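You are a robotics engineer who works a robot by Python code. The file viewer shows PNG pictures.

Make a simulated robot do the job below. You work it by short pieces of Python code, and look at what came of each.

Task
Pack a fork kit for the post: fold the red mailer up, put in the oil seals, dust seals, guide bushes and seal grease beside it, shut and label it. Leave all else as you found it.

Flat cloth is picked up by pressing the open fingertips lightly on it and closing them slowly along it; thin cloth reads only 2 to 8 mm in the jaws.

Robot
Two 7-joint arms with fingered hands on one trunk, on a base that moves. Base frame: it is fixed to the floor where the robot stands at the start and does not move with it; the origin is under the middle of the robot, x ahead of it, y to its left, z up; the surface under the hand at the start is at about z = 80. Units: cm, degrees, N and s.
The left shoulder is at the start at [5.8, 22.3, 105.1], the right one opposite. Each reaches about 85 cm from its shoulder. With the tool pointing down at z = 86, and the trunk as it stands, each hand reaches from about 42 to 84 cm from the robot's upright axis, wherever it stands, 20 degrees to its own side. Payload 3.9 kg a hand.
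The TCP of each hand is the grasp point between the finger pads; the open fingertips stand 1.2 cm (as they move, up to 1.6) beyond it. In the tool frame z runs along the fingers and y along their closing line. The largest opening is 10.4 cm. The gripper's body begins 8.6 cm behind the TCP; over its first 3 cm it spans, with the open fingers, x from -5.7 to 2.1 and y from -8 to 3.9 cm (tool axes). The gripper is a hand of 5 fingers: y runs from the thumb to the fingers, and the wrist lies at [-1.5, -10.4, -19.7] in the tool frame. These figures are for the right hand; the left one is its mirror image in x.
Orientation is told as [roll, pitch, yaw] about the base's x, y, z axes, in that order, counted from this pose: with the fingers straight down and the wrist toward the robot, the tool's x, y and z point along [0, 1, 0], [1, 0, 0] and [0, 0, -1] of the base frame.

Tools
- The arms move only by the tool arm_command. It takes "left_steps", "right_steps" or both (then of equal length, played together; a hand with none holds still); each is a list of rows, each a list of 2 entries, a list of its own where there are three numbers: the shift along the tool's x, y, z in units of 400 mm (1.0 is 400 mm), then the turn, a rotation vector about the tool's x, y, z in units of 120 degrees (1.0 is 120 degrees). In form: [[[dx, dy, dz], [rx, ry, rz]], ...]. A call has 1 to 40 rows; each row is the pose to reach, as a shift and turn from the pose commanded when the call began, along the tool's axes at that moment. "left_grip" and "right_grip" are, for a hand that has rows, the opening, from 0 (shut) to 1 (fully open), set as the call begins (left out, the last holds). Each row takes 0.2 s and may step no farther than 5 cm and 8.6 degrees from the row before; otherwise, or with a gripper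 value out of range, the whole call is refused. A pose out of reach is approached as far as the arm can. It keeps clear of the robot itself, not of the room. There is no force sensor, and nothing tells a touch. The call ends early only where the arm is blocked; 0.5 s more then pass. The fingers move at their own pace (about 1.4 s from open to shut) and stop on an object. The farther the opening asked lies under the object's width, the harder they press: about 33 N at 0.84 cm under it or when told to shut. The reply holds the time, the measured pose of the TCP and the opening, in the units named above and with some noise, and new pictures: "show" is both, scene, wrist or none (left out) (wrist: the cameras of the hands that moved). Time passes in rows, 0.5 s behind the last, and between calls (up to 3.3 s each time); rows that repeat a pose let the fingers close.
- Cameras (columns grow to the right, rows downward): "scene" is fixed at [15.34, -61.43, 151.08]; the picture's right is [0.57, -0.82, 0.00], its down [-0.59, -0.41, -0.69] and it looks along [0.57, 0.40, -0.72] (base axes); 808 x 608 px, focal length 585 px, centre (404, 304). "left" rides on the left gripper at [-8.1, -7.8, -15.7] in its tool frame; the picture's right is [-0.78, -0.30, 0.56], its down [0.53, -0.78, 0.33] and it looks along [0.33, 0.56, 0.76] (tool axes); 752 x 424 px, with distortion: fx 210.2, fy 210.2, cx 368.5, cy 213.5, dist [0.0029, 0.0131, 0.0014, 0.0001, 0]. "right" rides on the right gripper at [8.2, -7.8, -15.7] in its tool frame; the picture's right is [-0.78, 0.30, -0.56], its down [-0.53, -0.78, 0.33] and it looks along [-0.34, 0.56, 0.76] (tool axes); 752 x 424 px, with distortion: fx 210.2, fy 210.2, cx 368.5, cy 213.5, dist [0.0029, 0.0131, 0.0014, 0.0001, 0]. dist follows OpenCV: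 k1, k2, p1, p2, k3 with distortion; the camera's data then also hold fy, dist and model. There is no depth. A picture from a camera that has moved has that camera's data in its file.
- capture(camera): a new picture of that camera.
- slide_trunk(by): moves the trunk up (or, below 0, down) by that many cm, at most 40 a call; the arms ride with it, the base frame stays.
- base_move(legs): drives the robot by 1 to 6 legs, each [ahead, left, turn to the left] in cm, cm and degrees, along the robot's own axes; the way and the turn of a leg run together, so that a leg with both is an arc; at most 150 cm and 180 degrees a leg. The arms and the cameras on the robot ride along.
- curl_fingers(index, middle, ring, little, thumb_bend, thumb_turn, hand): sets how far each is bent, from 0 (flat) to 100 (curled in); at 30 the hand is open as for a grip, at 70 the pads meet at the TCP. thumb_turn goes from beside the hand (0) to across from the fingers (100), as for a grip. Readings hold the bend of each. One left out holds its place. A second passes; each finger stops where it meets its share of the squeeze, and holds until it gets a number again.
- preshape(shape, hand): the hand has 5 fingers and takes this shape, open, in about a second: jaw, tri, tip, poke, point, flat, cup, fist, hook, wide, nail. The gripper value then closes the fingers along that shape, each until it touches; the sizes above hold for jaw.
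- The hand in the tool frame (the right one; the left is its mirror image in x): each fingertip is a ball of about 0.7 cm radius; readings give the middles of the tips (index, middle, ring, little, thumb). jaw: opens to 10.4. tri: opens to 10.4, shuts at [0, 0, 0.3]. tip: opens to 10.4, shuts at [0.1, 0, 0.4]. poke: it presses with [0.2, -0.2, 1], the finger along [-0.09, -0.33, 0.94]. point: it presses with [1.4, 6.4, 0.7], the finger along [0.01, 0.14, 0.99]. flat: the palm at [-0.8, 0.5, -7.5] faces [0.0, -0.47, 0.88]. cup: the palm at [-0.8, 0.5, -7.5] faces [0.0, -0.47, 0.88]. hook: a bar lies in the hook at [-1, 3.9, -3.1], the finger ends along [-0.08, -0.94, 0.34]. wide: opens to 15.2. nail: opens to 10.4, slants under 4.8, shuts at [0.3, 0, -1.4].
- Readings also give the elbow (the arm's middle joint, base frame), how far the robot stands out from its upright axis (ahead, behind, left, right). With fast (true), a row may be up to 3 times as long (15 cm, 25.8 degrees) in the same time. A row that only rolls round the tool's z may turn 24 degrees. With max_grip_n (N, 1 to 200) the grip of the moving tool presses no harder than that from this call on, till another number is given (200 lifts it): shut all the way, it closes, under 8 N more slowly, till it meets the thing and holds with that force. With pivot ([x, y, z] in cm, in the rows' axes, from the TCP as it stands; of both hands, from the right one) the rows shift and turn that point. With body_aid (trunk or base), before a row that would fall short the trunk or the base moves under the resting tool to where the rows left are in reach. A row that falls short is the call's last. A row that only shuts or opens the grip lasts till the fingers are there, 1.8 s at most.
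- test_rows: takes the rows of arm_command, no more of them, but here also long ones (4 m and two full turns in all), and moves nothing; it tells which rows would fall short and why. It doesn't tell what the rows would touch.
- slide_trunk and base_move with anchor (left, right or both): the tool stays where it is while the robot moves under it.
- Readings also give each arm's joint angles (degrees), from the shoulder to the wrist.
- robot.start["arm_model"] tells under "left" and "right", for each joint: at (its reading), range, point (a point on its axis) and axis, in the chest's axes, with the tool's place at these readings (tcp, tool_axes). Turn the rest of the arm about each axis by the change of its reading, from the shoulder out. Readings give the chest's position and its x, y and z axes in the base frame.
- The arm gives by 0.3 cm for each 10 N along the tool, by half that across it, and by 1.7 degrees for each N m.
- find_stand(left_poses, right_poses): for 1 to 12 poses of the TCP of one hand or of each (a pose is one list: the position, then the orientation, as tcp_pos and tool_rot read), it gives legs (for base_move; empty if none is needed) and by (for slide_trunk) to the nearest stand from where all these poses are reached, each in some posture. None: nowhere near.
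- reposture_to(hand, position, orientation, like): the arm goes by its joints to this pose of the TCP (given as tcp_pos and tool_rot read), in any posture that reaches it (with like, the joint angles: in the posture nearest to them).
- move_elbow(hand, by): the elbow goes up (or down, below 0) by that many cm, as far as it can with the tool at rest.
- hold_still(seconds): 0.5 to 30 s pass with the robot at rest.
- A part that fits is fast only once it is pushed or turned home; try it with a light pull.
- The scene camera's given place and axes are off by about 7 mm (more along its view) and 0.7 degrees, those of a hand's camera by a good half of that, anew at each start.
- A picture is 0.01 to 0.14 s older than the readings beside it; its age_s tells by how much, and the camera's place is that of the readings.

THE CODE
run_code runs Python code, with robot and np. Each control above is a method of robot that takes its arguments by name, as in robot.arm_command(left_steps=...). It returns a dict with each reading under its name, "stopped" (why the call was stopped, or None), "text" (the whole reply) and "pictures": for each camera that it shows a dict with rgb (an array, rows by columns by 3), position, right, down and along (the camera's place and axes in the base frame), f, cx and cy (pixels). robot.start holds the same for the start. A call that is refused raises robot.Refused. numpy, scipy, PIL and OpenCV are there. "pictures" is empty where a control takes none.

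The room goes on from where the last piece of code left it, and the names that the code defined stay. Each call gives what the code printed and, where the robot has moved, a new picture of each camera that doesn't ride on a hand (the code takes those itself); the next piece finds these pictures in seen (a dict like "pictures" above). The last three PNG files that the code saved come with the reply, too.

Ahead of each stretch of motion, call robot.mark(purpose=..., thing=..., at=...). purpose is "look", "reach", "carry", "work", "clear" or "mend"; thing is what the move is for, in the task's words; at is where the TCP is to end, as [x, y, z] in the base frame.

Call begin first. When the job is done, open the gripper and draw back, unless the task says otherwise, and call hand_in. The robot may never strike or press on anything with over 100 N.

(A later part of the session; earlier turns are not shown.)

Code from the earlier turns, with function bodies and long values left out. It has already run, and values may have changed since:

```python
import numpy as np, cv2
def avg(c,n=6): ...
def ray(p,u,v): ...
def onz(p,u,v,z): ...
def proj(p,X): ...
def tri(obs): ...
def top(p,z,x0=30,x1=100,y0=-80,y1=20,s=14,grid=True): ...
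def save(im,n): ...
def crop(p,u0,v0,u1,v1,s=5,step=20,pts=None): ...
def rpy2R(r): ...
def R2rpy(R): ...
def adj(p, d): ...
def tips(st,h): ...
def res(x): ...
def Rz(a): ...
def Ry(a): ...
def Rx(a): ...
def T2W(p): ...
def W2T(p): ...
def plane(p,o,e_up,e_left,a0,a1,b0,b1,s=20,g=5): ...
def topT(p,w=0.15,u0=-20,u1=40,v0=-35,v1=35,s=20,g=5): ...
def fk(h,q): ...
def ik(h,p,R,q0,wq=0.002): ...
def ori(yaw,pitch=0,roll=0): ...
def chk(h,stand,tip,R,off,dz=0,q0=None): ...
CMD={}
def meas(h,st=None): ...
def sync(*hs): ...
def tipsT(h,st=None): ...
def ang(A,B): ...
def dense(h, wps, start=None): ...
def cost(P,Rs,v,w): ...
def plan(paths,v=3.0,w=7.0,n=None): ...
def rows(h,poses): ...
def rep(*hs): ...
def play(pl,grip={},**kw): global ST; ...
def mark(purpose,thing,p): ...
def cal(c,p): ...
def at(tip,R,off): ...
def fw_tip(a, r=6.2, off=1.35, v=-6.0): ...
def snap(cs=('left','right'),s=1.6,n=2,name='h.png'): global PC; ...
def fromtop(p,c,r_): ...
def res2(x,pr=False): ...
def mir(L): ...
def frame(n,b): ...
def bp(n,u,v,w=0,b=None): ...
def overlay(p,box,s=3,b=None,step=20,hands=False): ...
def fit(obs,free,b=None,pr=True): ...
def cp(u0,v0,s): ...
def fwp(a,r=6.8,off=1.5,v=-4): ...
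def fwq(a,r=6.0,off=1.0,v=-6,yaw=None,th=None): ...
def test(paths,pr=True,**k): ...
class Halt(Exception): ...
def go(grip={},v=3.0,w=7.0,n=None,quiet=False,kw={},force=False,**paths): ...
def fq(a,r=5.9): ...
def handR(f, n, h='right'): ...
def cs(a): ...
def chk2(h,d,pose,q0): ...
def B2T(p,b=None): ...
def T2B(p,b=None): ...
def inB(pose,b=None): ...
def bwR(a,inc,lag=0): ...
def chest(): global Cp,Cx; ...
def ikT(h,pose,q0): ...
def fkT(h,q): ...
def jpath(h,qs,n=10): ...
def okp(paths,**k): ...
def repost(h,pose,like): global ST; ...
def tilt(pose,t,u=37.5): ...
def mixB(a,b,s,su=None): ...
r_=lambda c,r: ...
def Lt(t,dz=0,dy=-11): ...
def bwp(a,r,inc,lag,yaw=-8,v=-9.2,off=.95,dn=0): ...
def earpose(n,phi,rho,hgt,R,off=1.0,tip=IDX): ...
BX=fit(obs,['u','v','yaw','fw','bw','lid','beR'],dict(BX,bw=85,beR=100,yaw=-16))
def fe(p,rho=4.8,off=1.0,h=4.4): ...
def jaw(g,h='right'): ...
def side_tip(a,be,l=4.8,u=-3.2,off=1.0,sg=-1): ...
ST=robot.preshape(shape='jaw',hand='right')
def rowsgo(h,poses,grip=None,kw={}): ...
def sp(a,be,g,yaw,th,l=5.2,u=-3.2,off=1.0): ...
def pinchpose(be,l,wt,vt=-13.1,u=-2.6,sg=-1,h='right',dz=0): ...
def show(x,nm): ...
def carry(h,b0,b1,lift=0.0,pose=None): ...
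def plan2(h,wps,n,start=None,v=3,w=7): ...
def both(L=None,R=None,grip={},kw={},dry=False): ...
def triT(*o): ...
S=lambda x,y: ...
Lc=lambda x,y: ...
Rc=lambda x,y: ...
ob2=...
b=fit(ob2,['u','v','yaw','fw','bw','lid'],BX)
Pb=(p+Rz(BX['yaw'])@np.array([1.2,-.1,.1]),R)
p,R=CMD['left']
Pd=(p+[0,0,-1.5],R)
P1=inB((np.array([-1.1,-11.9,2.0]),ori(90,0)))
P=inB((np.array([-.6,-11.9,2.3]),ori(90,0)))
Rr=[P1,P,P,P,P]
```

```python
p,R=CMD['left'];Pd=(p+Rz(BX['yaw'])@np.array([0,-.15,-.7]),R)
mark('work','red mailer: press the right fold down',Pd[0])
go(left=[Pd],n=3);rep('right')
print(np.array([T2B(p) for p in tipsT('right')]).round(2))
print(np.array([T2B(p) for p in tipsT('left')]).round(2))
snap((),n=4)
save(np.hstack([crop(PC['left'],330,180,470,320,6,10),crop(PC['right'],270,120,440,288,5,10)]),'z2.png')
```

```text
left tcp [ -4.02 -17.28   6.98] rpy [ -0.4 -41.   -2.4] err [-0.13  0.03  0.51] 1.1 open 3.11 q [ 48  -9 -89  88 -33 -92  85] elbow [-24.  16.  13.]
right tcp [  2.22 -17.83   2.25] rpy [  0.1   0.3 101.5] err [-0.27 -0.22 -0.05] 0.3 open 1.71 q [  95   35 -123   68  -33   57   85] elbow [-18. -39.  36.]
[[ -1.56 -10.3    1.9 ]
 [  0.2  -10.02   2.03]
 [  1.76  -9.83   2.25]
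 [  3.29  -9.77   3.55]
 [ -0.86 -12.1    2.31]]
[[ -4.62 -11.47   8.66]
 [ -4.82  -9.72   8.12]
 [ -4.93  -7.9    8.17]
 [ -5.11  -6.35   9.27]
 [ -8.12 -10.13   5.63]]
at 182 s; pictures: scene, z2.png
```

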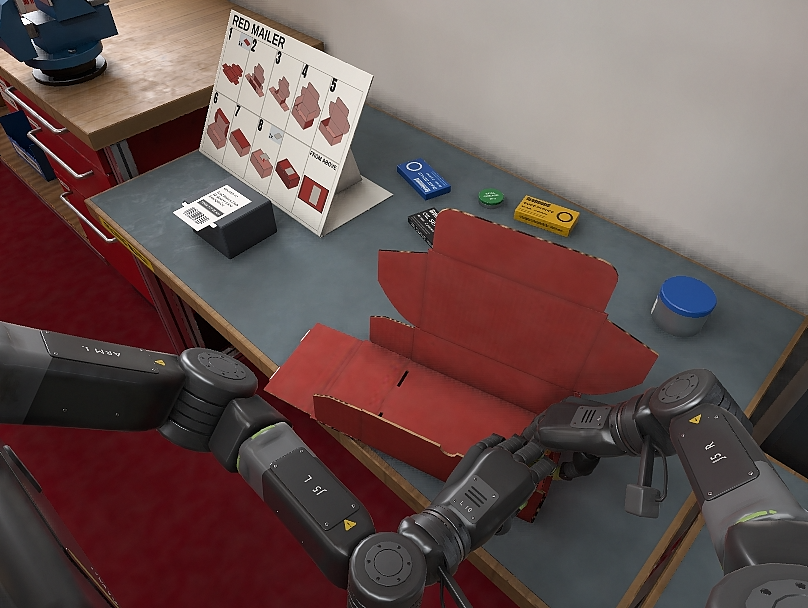

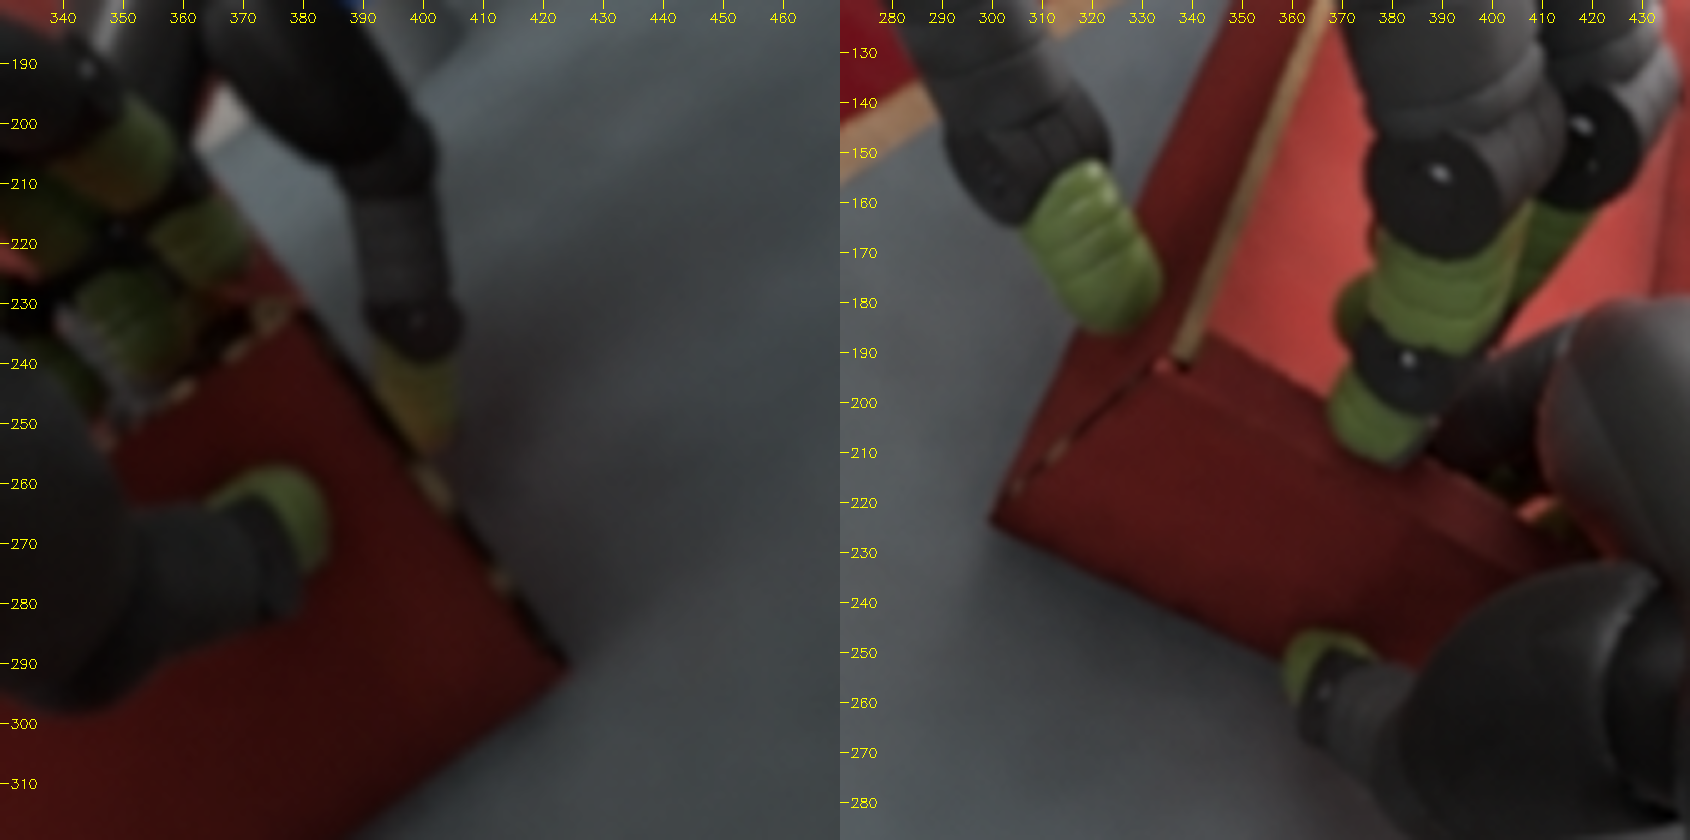

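```python
p,R=CMD['right'];Pr=(p+Rz(BX['yaw'])@np.array([0,.4,.3]),R)
p,R=CMD['left'];Pl=(p+Rz(BX['yaw'])@np.array([-1.6,.5,3.6]),R)
mark('clear','red mailer: let the right wall go',Pr[0])
both([CMD['left']]*3+plan2('left',[(p+[0,0,1.6],R),Pl],3),plan2('right',[Pr],2),grip={'right':.45},kw={'max_grip_n':200})
snap(n=3)
save(crop(PC['scene'],460,380,640,540,6,20),'z.png')
```

```text
left tcp [ -5.68 -16.91  10.1 ] rpy [  0.2 -39.8  -2.8] err [-0.12  0.23  0.03] 0.3 open 3.07 q [ 48 -10 -87  94 -32 -97  80] elbow [-24.  16.  14.]
right tcp [  2.27 -17.15   2.73] rpy [  0.2   0.2 101.5] err [-0.14  0.07  0.13] 0.3 open 4.93 q [  95   34 -123   69  -33   57   86] elbow [-18. -39.  36.]
at 183 s; pictures: scene, h.png, z.png
```

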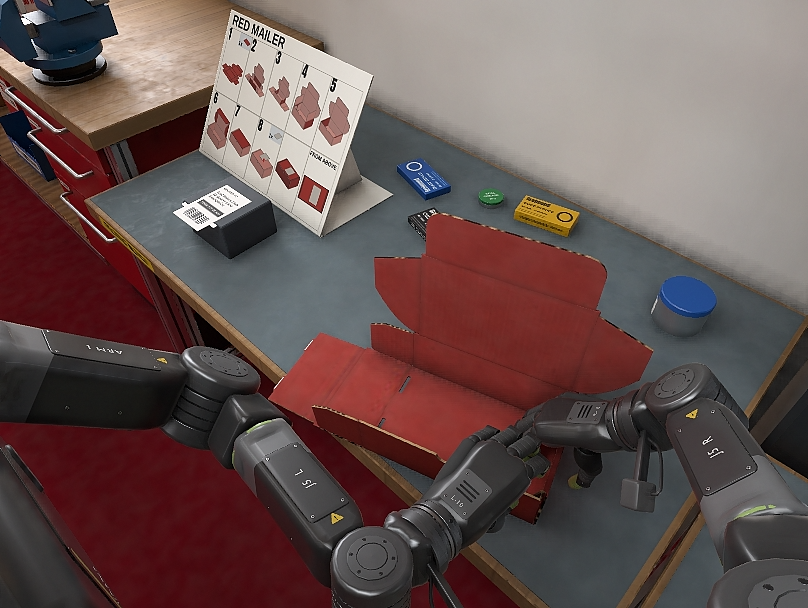

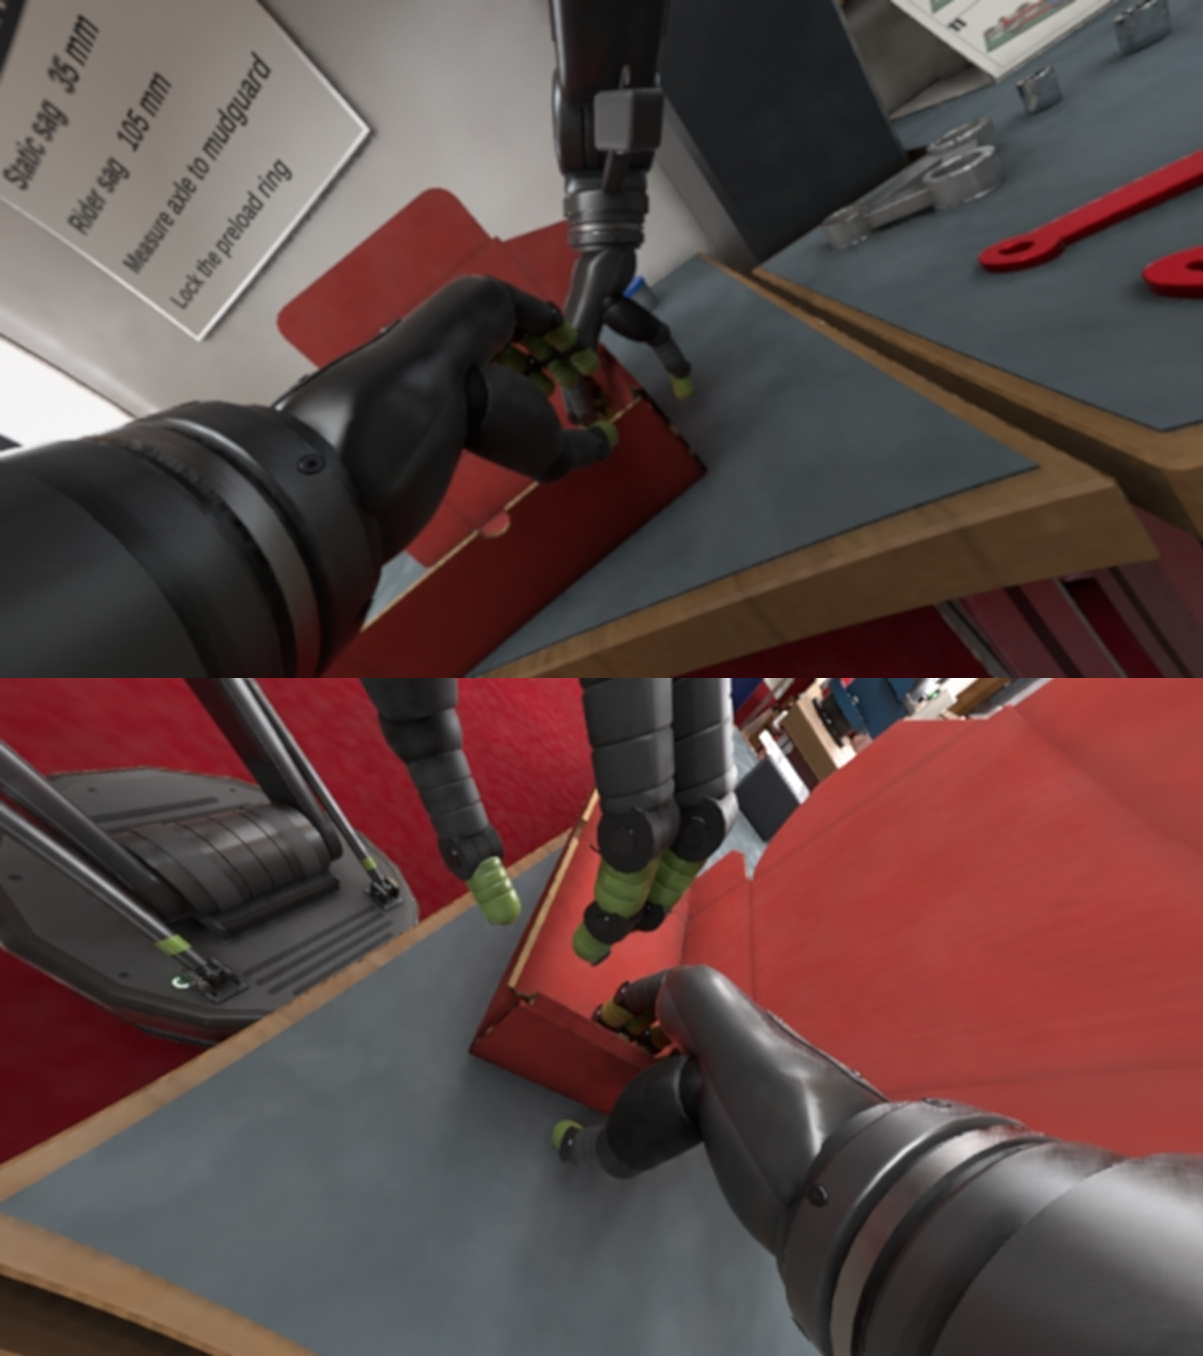

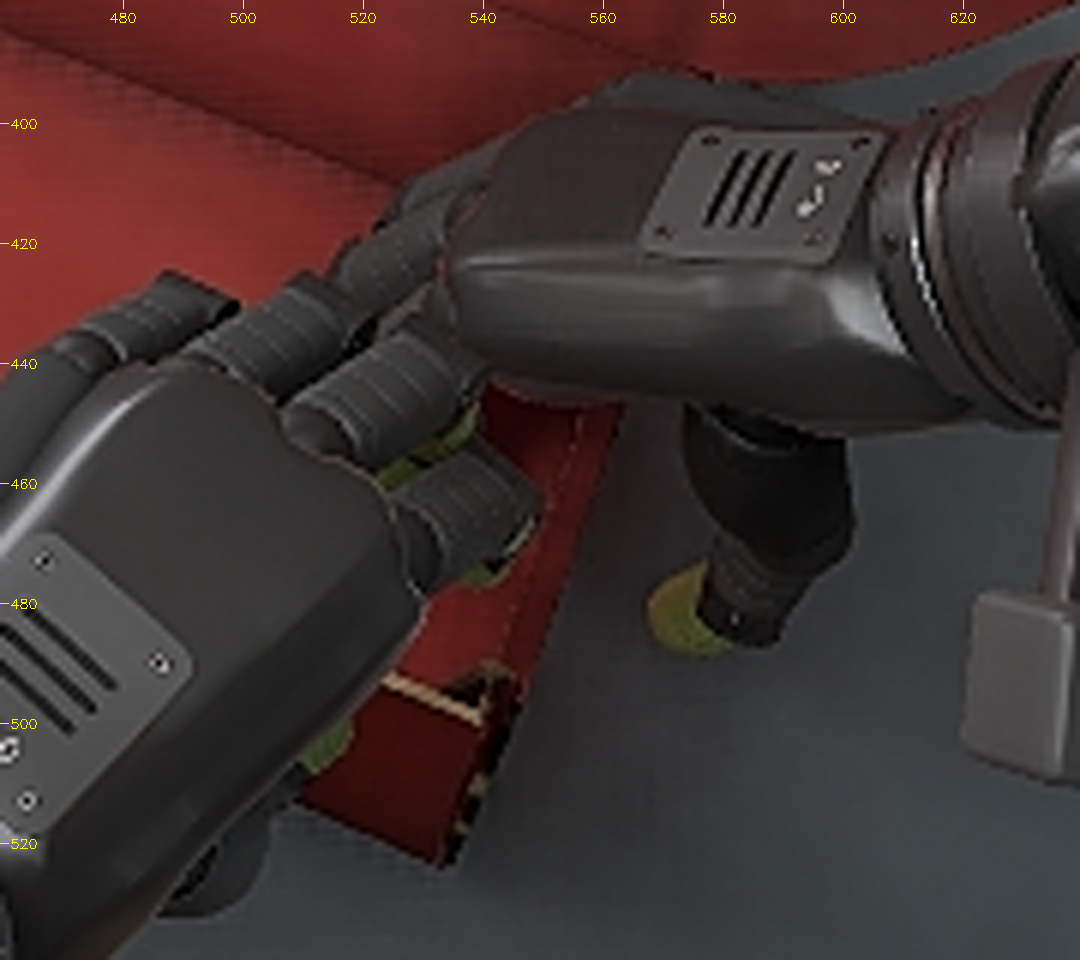

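```python
snap((),n=8)
save(np.hstack([crop(PC['left'],365,205,455,305,9,10),crop(PC['right'],285,170,385,270,9,10)]),'z2.png')
save(np.hstack([crop(PC['scene'],505,470,565,530,14,10),crop(PC['scene'],262,325,332,409,10,10)]),'z.png')
print(np.array([T2B(p) for p in tipsT('right')]).round(2))
```

```text
[[ -1.36  -8.19   2.32]
 [  0.39  -8.09   2.25]
 [  1.99  -8.11   2.74]
 [  3.47  -7.95   3.9 ]
 [ -0.73 -14.48   2.39]]
at 183 s; pictures: z2.png, z.png
```

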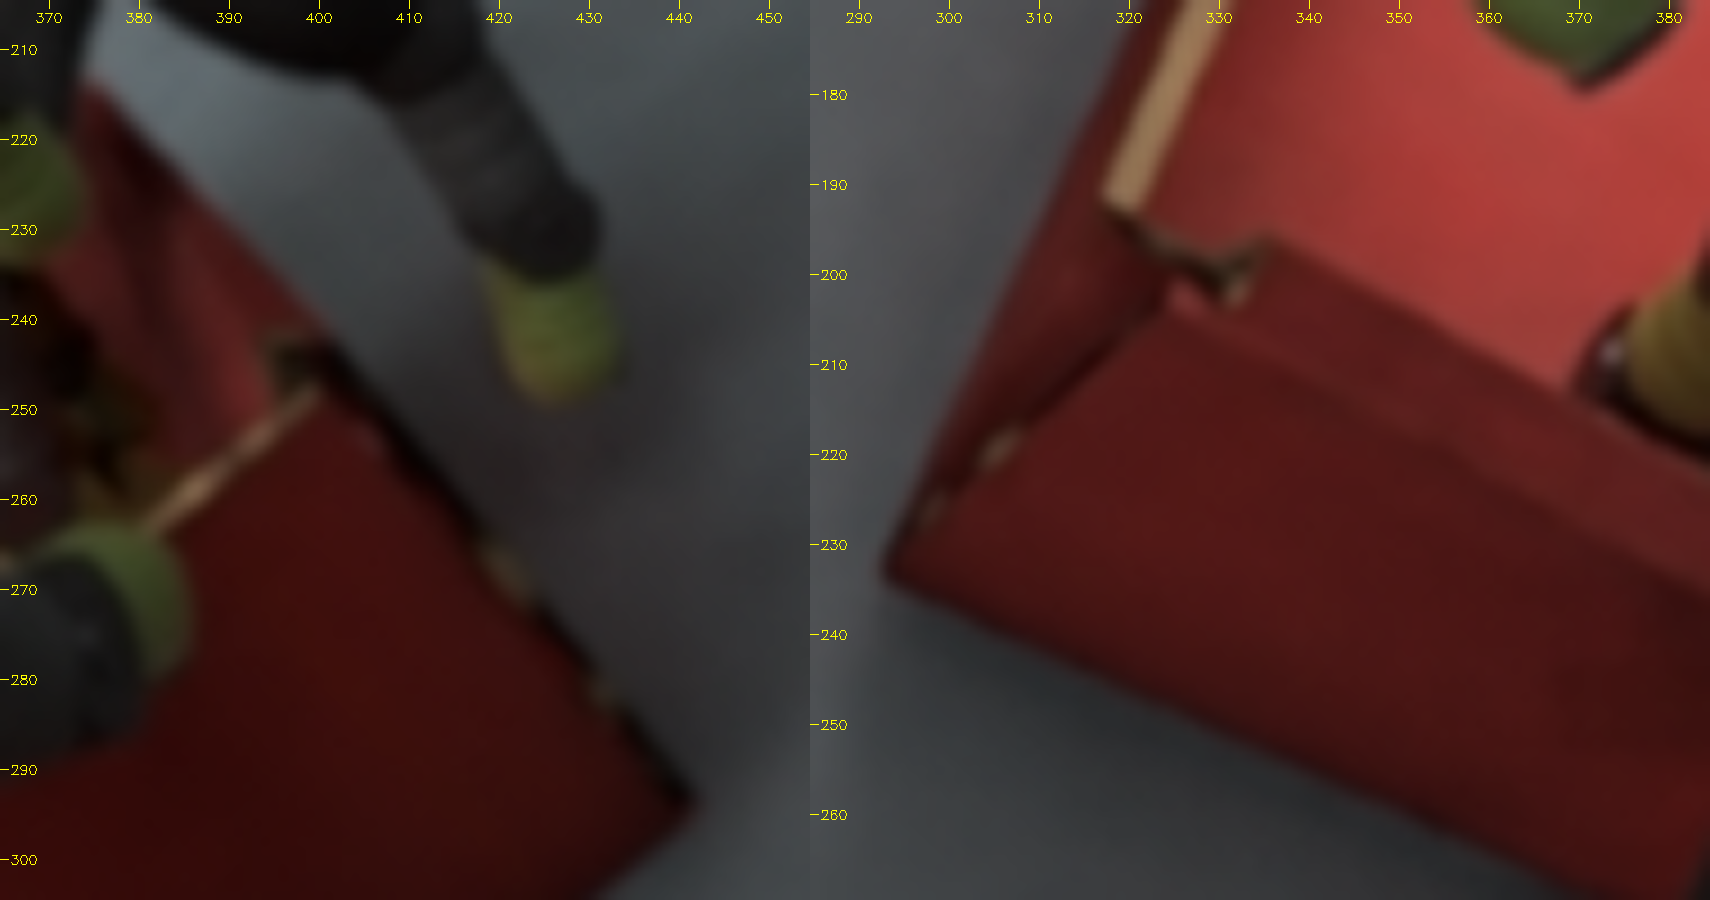

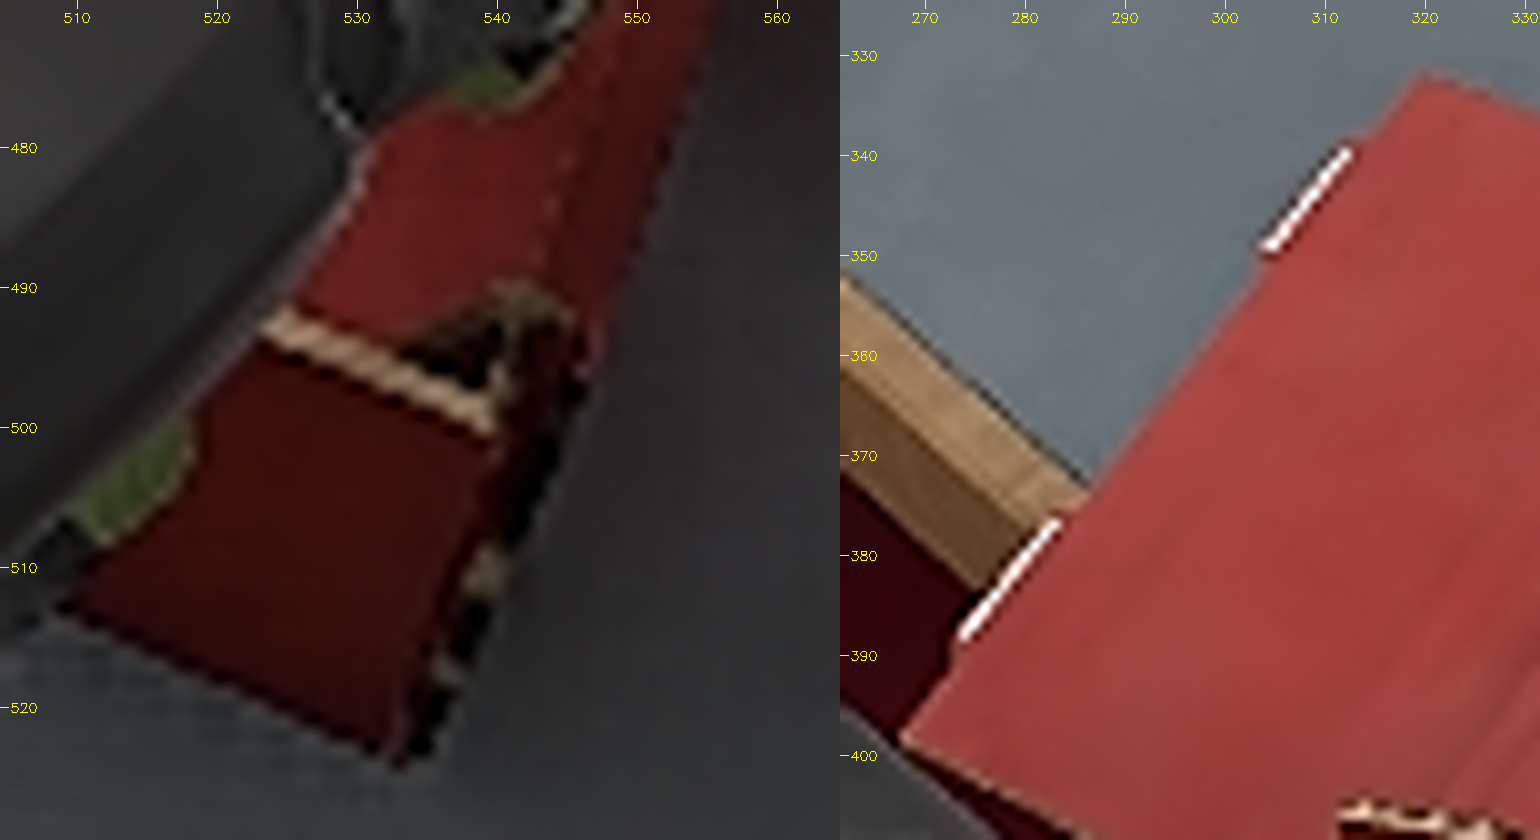

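```python
save(crop(PC['scene'],260,190,670,560,3,20),'z.png')
Lc=lambda x,y:(365+x/9-.5,205+y/9-.5)
Rc=lambda x,y:(285+(x-810)/9-.5,170+y/9-.5)
b=dict(BX)
c0=triT(('left',Lc(695,800)),('right',Rc(884,575)))
c1=triT(('left',Lc(335,350)),('right',Rc(1170,290)))
c2=triT(('left',Lc(315,388)),('right',Rc(1118,203)))
c3=triT(('left',Lc(270,338)),('right',Rc(1268,236)))
```

```text
T [ -3.58 -19.21   0.2 ] B [ -6.87 -12.27   0.2 ] [array([-1.4,  0.2]), array([-1.2,  1.2])]
T [ -3.69 -19.33   7.76] B [ -7.   -12.36   7.76] [array([-1.8,  0.1]), array([-2.,  2.])]
T [ -4.35 -19.1    7.82] B [ -7.6  -12.01   7.82] [array([-1.5,  0. ]), array([-1.7,  1.7])]
T [ -3.47 -18.76   8.21] B [ -6.66 -11.85   8.21] [array([-1.9, -0. ]), array([-2.1,  2.2])]
at 183 s; pictures: z.png
```

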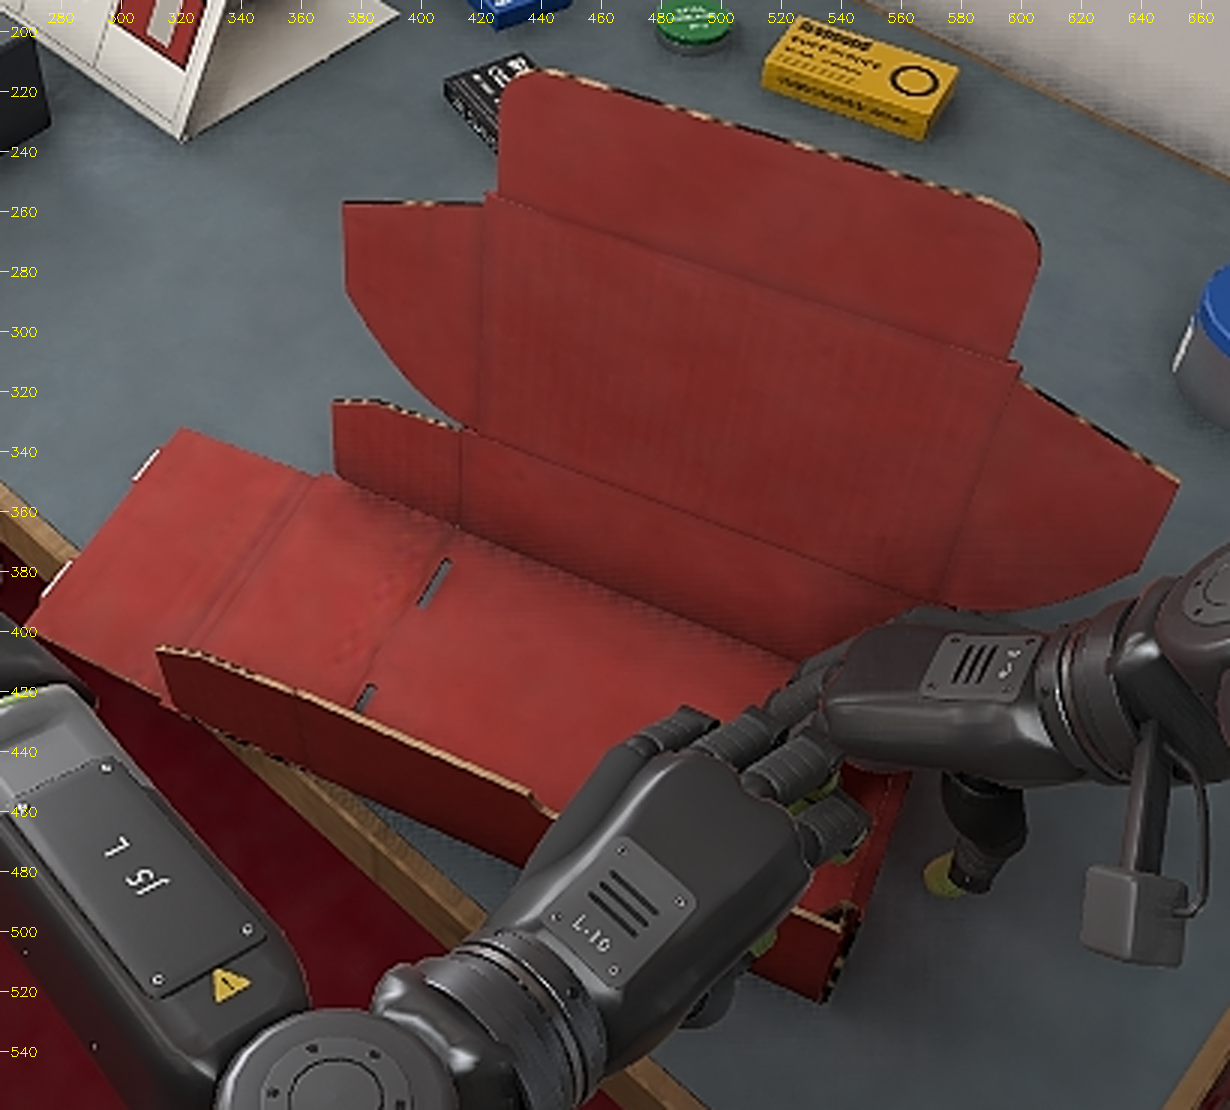

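```python
S=lambda x,y:(260+x/3-.5,190+y/3-.5)
ob2=[('scene','iL',-7.15,28,S(25,628)),('scene','iL',7.1,28,S(182,429)),('scene','base',4.1,11.45,S(434,583)),('scene','base',7.65,11.95,S(461,526)),('scene','oR',-7.85,-11.95,S(824,1002)),
('scene','fw',-15.42,11.78,S(296,690)),('scene','feL',-13.65,19,S(157,648)),('scene','beL',13.65,19,S(332,401)),('scene','bw',15.45,11.78,S(461,429)),('scene','wiL',27.25,17.75,S(343,202)),('scene','wiR',27.25,-17.75,S(1180,484)),('scene','lid',30.35,-10.95,S(1020,364)),('scene','fw',-15.42,-11.78,S(839,927))]
b=fit(ob2,['u','v','yaw','fw','bw','lid'],BX)
for c in (c0,c1,c2,c3): print(T2B(c,b).round(2))
print(np.array([T2B(p,b) for p in tipsT('right')]).round(2))
print(np.array([T2B(p,b) for p in tipsT('left')]).round(2))
BX.update({k:float(b[k]) for k in ['u','v','yaw','fw','bw','lid']})
gl=.4;JL=jaw(gl,'left');RL_=ori(-7,-20,0)
Pa=inB(at(np.array([-5.0,-11.4,9.9]),RL_,JL[0]));Pb=inB(at(np.array([-3.25,-11.4,9.5]),RL_,JL[0]));Pd=(Pb[0]+2.5*Pb[1][:,2],Pb[1])
for P in (Pa,Pb,Pd): print('thumb',T2B(P[0]+P[1]@JL[2]).round(2))
Pr=inB((np.array([1.0,-11.6,.8]),ori(90,1.5)))
test(dict(left=[Pa,Pb,Pd],right=[Pr]))
print(ikT('left',Pd,ST['left_joint angles']))
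```

```text
{'u': 0.0, 'v': -5.7, 'yaw': 17.3, 'fw': 83.6, 'bw': 91.1, 'lid': -1.8} res [-0.2  0.1 -0.1 -0.4  0.8 -0.5 -0.8  0.1 -1.  -0.1 -0.   0.  -0.3 -0.7 -0.8  0.6  0.4 -0.3 -0.  -0.1  0.6 -0.6 -0.   0.7  1.8  0.5]
[ -7.46 -11.82   0.2 ]
[ -7.59 -11.89   7.76]
[ -8.16 -11.48   7.82]
[ -7.21 -11.42   8.21]
[[ -1.55  -8.32   2.32]
 [  0.2   -8.4    2.25]
 [  1.79  -8.59   2.74]
 [  3.27  -8.59   3.9 ]
 [ -1.58 -14.64   2.39]]
[[ -7.13 -10.21  11.2 ]
 [ -6.46  -8.68  11.24]
 [ -6.1   -6.91  11.55]
 [ -6.36  -5.41  12.63]
 [-10.26  -8.41   8.33]]
thumb [-10.18 -10.16   8.11]
thumb [ -8.43 -10.16   7.71]
thumb [ -7.59 -10.26   5.36]
6 rows: every row is in reach
(array([ 48.75, -19.7 , -72.26,  74.59, -18.66, -98.15,  77.78]), np.float64(0.0005210727328958624))
at 183 s; pictures: scene
```

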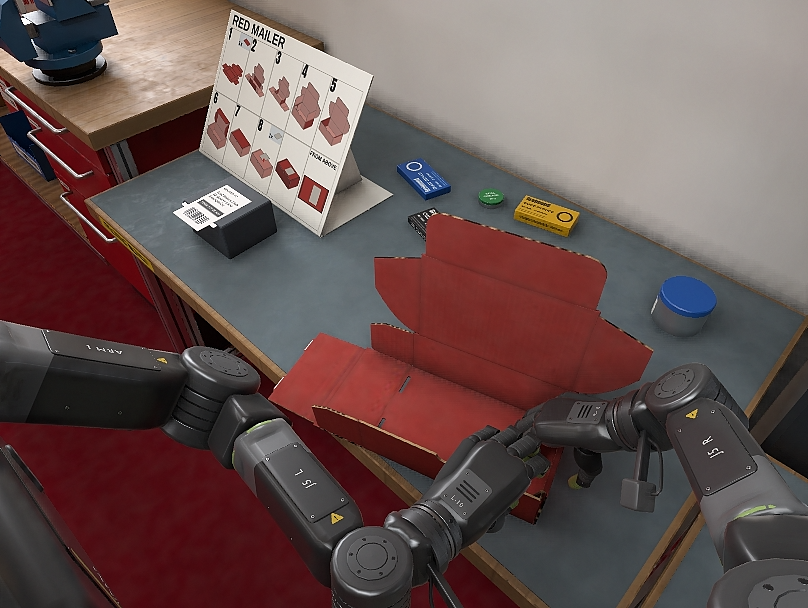

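```python
gl=.22;JL=jaw(gl,'left');RL_=ori(-10,-25,0)
Pa=inB(at(np.array([-6.6,-11.2,9.7]),RL_,JL[0]));Pb=inB(at(np.array([-5.05,-11.2,9.4]),RL_,JL[0]))
for P in (Pa,Pb): print('thumb',T2B(P[0]+P[1]@JL[2]).round(2))
p,R=CMD['right'];Pr=(np.array([p[0],p[1],.8]),ori(R2rpy(R)[2],1.5))
mark('mend','red mailer: hold its base, left hand over the right fold',Pa[0])
both(plan2('left',[Pa],4),plan2('right',[Pr],3),grip={'left':gl})
Pd=(Pb[0]+1.6*Pb[1][:,2],Pb[1])
mark('work','red mailer: press the right fold flat',Pd[0])
L=plan2('left',[Pb],3);L+=plan2('left',[Pd],3,start=Pb)
both(L)
e=meas('left')[0]-CMD['left'][0];print('tool err',(CMD['left'][1].T@e).round(2))
print(np.array([T2B(p) for p in tipsT('left')]).round(2),ST['left_fingertips'])
snap((),n=4)
save(np.hstack([crop(PC['left'],330,180,470,320,6,10),crop(PC['right'],270,120,440,288,5,10)]),'z2.png')
```

```text
thumb [ -9.88 -10.01   8.24]
thumb [ -8.33 -10.01   7.94]
left tcp [ -4.82 -17.91   9.19] rpy [  0.2 -25.3   7. ] err [-0.03  0.1  -0.1 ] 0.4 open 2.17 q [  54  -17  -82   84  -14 -105   83] elbow [-23.  11.  17.]
right tcp [  2.23 -17.1    1.56] rpy [  0.    0.7 101.5] err [-0.18  0.12  0.76] 0.8 open 4.73 q [  94   34 -123   68  -33   56   86] elbow [-18. -39.  35.]
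left tcp [ -3.18 -17.43   8.68] rpy [ -0.2 -26.3   7. ] err [-0.53  0.03  1.14] 1.4 open 2.59 q [  60  -16  -88   81   -7 -102   90] elbow [-21.  12.  19.]
tool err [ 0.09  0.01 -1.26]
[[ -4.8  -11.06   9.14]
 [ -4.63  -9.39   9.22]
 [ -4.58  -7.79   9.4 ]
 [ -4.67  -6.34  10.56]
 [ -8.25  -9.9    7.4 ]] [[-0.5, 1.87, 0.41], [1.17, 1.79, 0.28], [2.75, 1.66, 0.01], [4.16, 1.86, -1.19], [0.02, -2.13, 0.38]]
at 186 s; pictures: scene, z2.png
```

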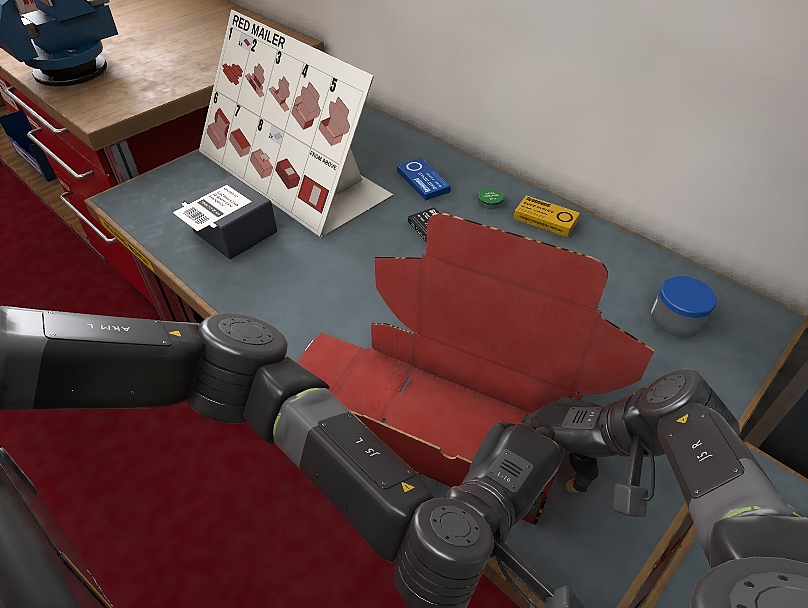

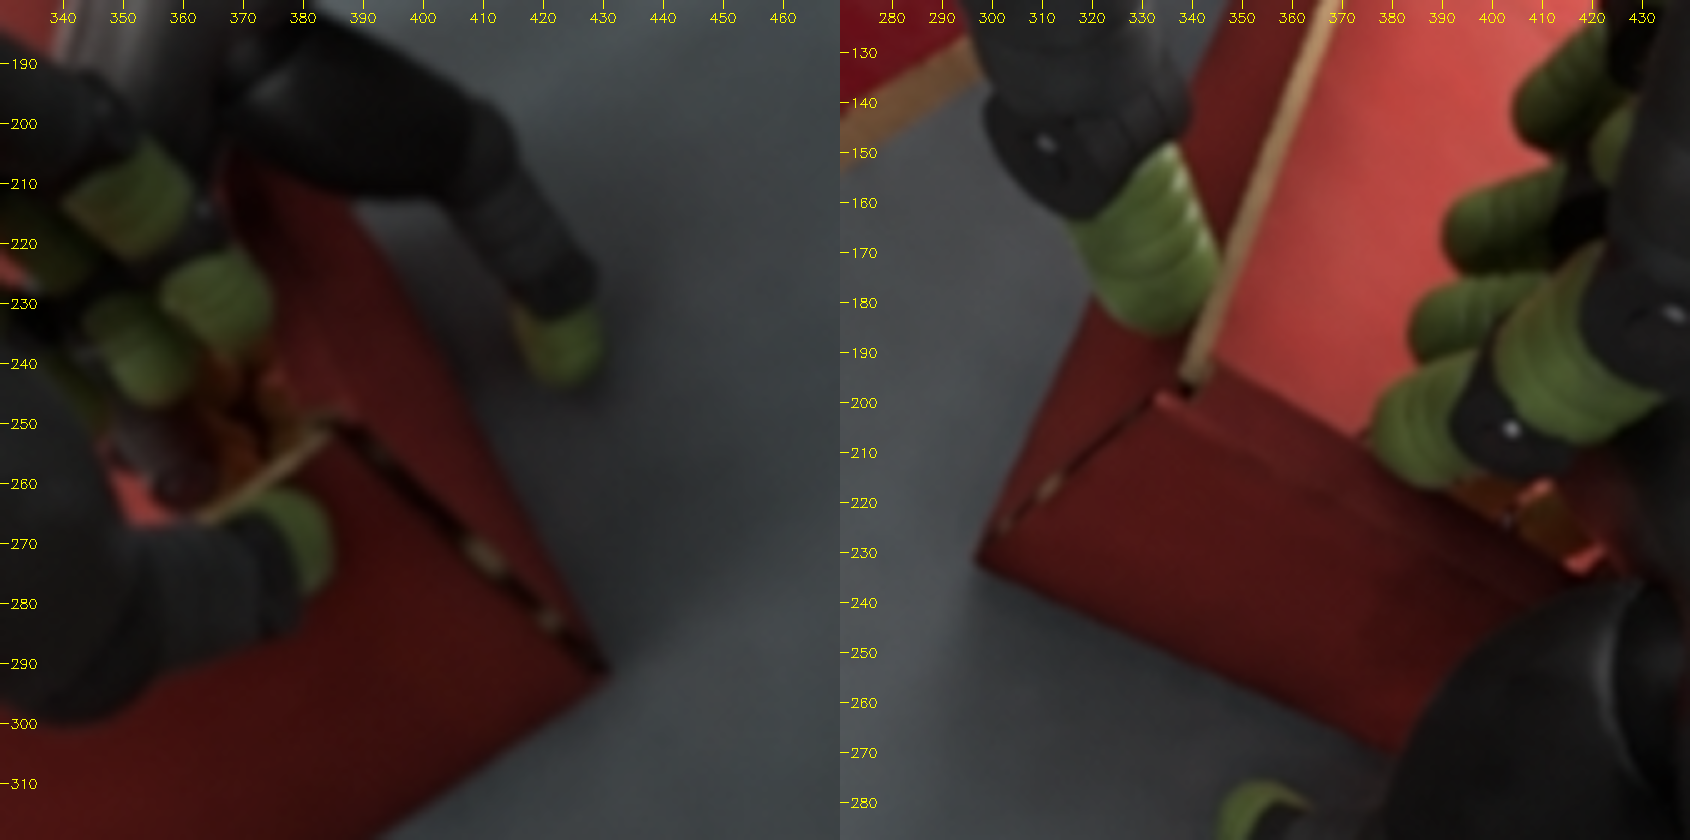

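```python
snap((),n=16)
def sect(tau,be,du=0,dv=0,dw=0):
    t=.22;H=np.array([-11.95,8.12]);d=np.array(cs(tau));n=np.array([-d[1],d[0]]);A=H+.7*d
    e=np.array([cs(90-be)[0],cs(90-be)[1]]);m=np.array([-e[1],e[0]])
    P=[(-7.85,[H,H-[t,0],H-[t,2],H-[0,2]]),(-7.45,[H,A,A+t*n,H+t*n]),(-7.45,[A,A+2*e,A+2*e+t*m,A+t*m])]
    out=[np.array([B2T(np.array([u+du,q[0]+dv,q[1]+dw])) for q in Q]) for u,Q in P]
    out.append(np.array([B2T(np.array([-7.45+du,A[0]+t*n[0]+dv,A[1]+t*n[1]+dw])),B2T(np.array([7.4+du,A[0]+t*n[0]+dv,A[1]+t*n[1]+dw]))]))
    out.append(np.array([B2T(np.array([-7.85+du,-12.17+dv,8.12+dw])),B2T(np.array([7.8+du,-12.17+dv,8.12+dw]))]))
    return out
def enh(im,g=2.2): return np.clip(im.astype(float)*g,0,255).astype(np.uint8)
ims=[]
for tau in (None,0,35):
    p=PC['left'];box=(360,200,410,270);s=12
    im=enh(crop(p,*box,s,10))
    if tau is not None:
        ref=proj(p,T2W(B2T(np.array([-7.85,-12.06,8.12]))));sh=np.array([388.6,250.2])-ref
        for Q in sect(tau,165):
            uv=(proj(p,T2W(Q))+sh-[box[0],box[1]]+.5)*s
            cv2.polylines(im,[uv.astype(np.int32)],True,(0,255,255),1,cv2.LINE_AA)
    ims.append(im)
print(sh)
save(np.hstack(ims),'z.png')
save(enh(crop(PC['right'],320,175,420,245,12,10),1.8),'z2.png')
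```

```text
[ 2.84 -1.18]
at 186 s; pictures: z.png, z2.png
```

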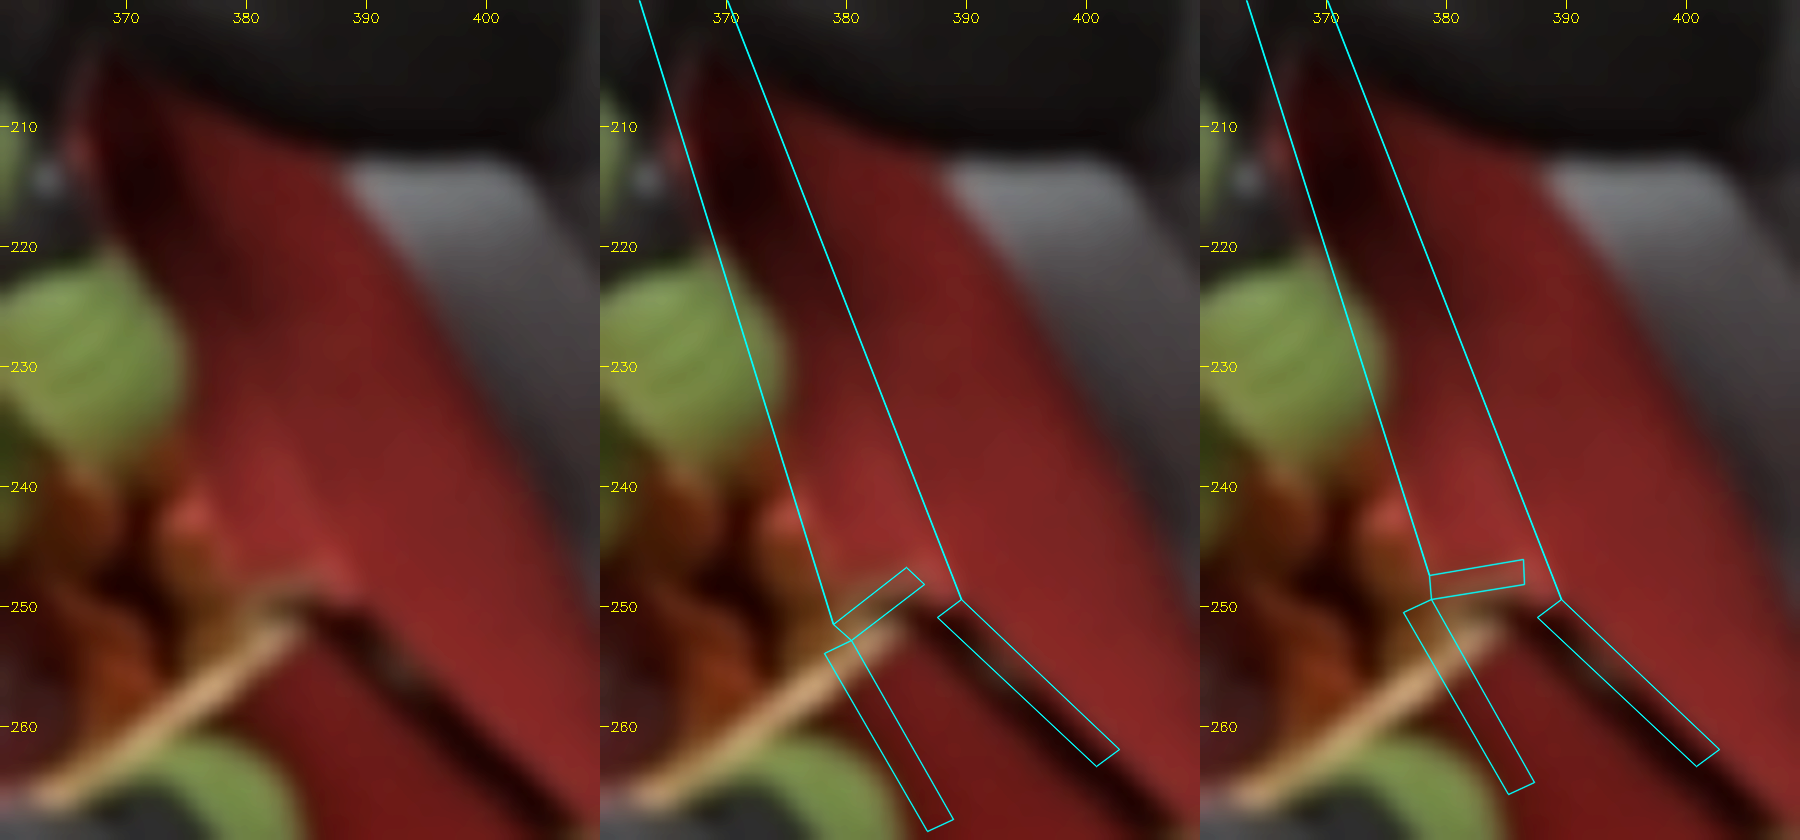

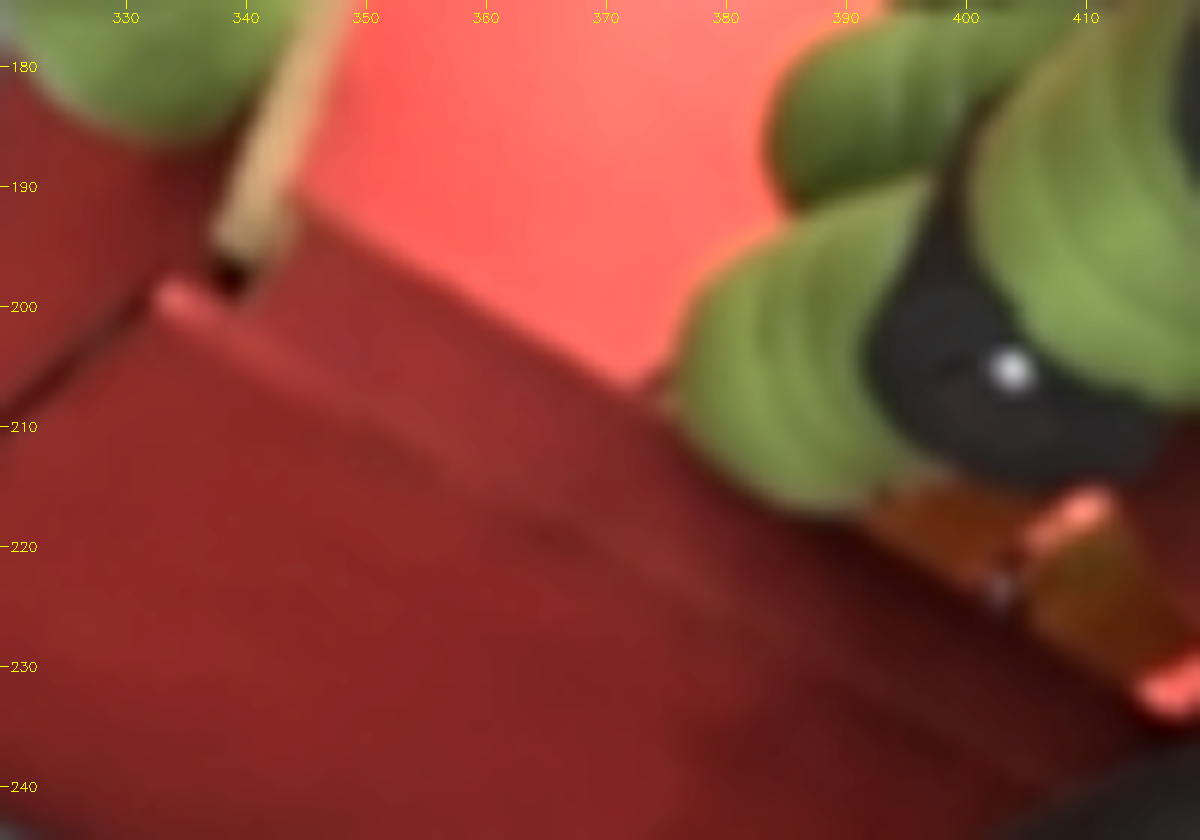

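```python
p,R=CMD['right'];pb=T2B(p)
P1=(B2T(np.array([pb[0],-11.8,1.9])),ori(R2rpy(R)[2]+1,0));P=(B2T(np.array([pb[0],-11.9,2.1])),ori(R2rpy(R)[2]+3,0))
mark('work','red mailer: press the right tabs into their slots',P[0])
both(R=[P1,P,P,P,P,P],grip={'right':0},kw={'max_grip_n':33});rep('left')
print(np.array([T2B(p) for p in tipsT('right')]).round(2));print(T2B(tipsT('left')[0]))
p,R=CMD['left'];Pd=(p+.55*R[:,2],R)
both([Pd,Pd,Pd]);rep('right')
e=meas('left')[0]-CMD['left'][0];print('tool err',(CMD['left'][1].T@e).round(2))
print(np.array([T2B(p) for p in tipsT('right')]).round(2));print(T2B(tipsT('left')[0]))
snap((),n=8)
save(np.hstack([enh(crop(PC['left'],350,200,440,300,9,10)),enh(crop(PC['right'],290,160,410,260,9,10),1.6)]),'z2.png')
```

```text
right tcp [  2.33 -17.18   2.1 ] rpy [  0.2   0.1 104. ] err [-0.14  0.23 -0.  ] 0.4 open 0.93 q [  94   33 -122   66  -33   59   84] elbow [-18. -38.  35.]
left tcp [ -2.79 -17.52   8.41] rpy [ -0.2 -26.5   6.9] err [-0.14 -0.06  0.87] 1.6 open 2.05 q [  60  -16  -88   81   -7 -102   90] elbow [-20.  12.  19.]
[[ -1.78 -10.64   1.64]
 [ -0.01  -9.92   1.65]
 [  1.66 -10.19   1.97]
 [  3.15 -10.72   3.23]
 [ -1.26 -12.79   1.85]]
[ -4.38 -11.39   8.98]
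left tcp [ -2.75 -17.51   8.39] rpy [ -0.7 -26.8   7.4] err [-0.34 -0.09  1.35] 1.9 open 2.01 q [  60  -16  -88   81   -8 -102   90] elbow [-21.  12.  19.]
right tcp [  2.23 -17.35   2.13] rpy [  0.5   0.5 104.1] err [-0.24  0.06  0.03] 0.8 open 0.52 q [  94   33 -122   66  -33   60   84] elbow [-18. -38.  35.]
tool err [-0.04  0.26 -1.37]
[[ -1.91 -10.91   1.6 ]
 [ -0.22 -10.66   2.02]
 [  1.43 -10.82   2.19]
 [  3.05 -10.96   3.3 ]
 [ -1.33 -12.72   1.97]]
[ -4.31 -11.3    8.97]
at 189 s; pictures: scene, z2.png
```

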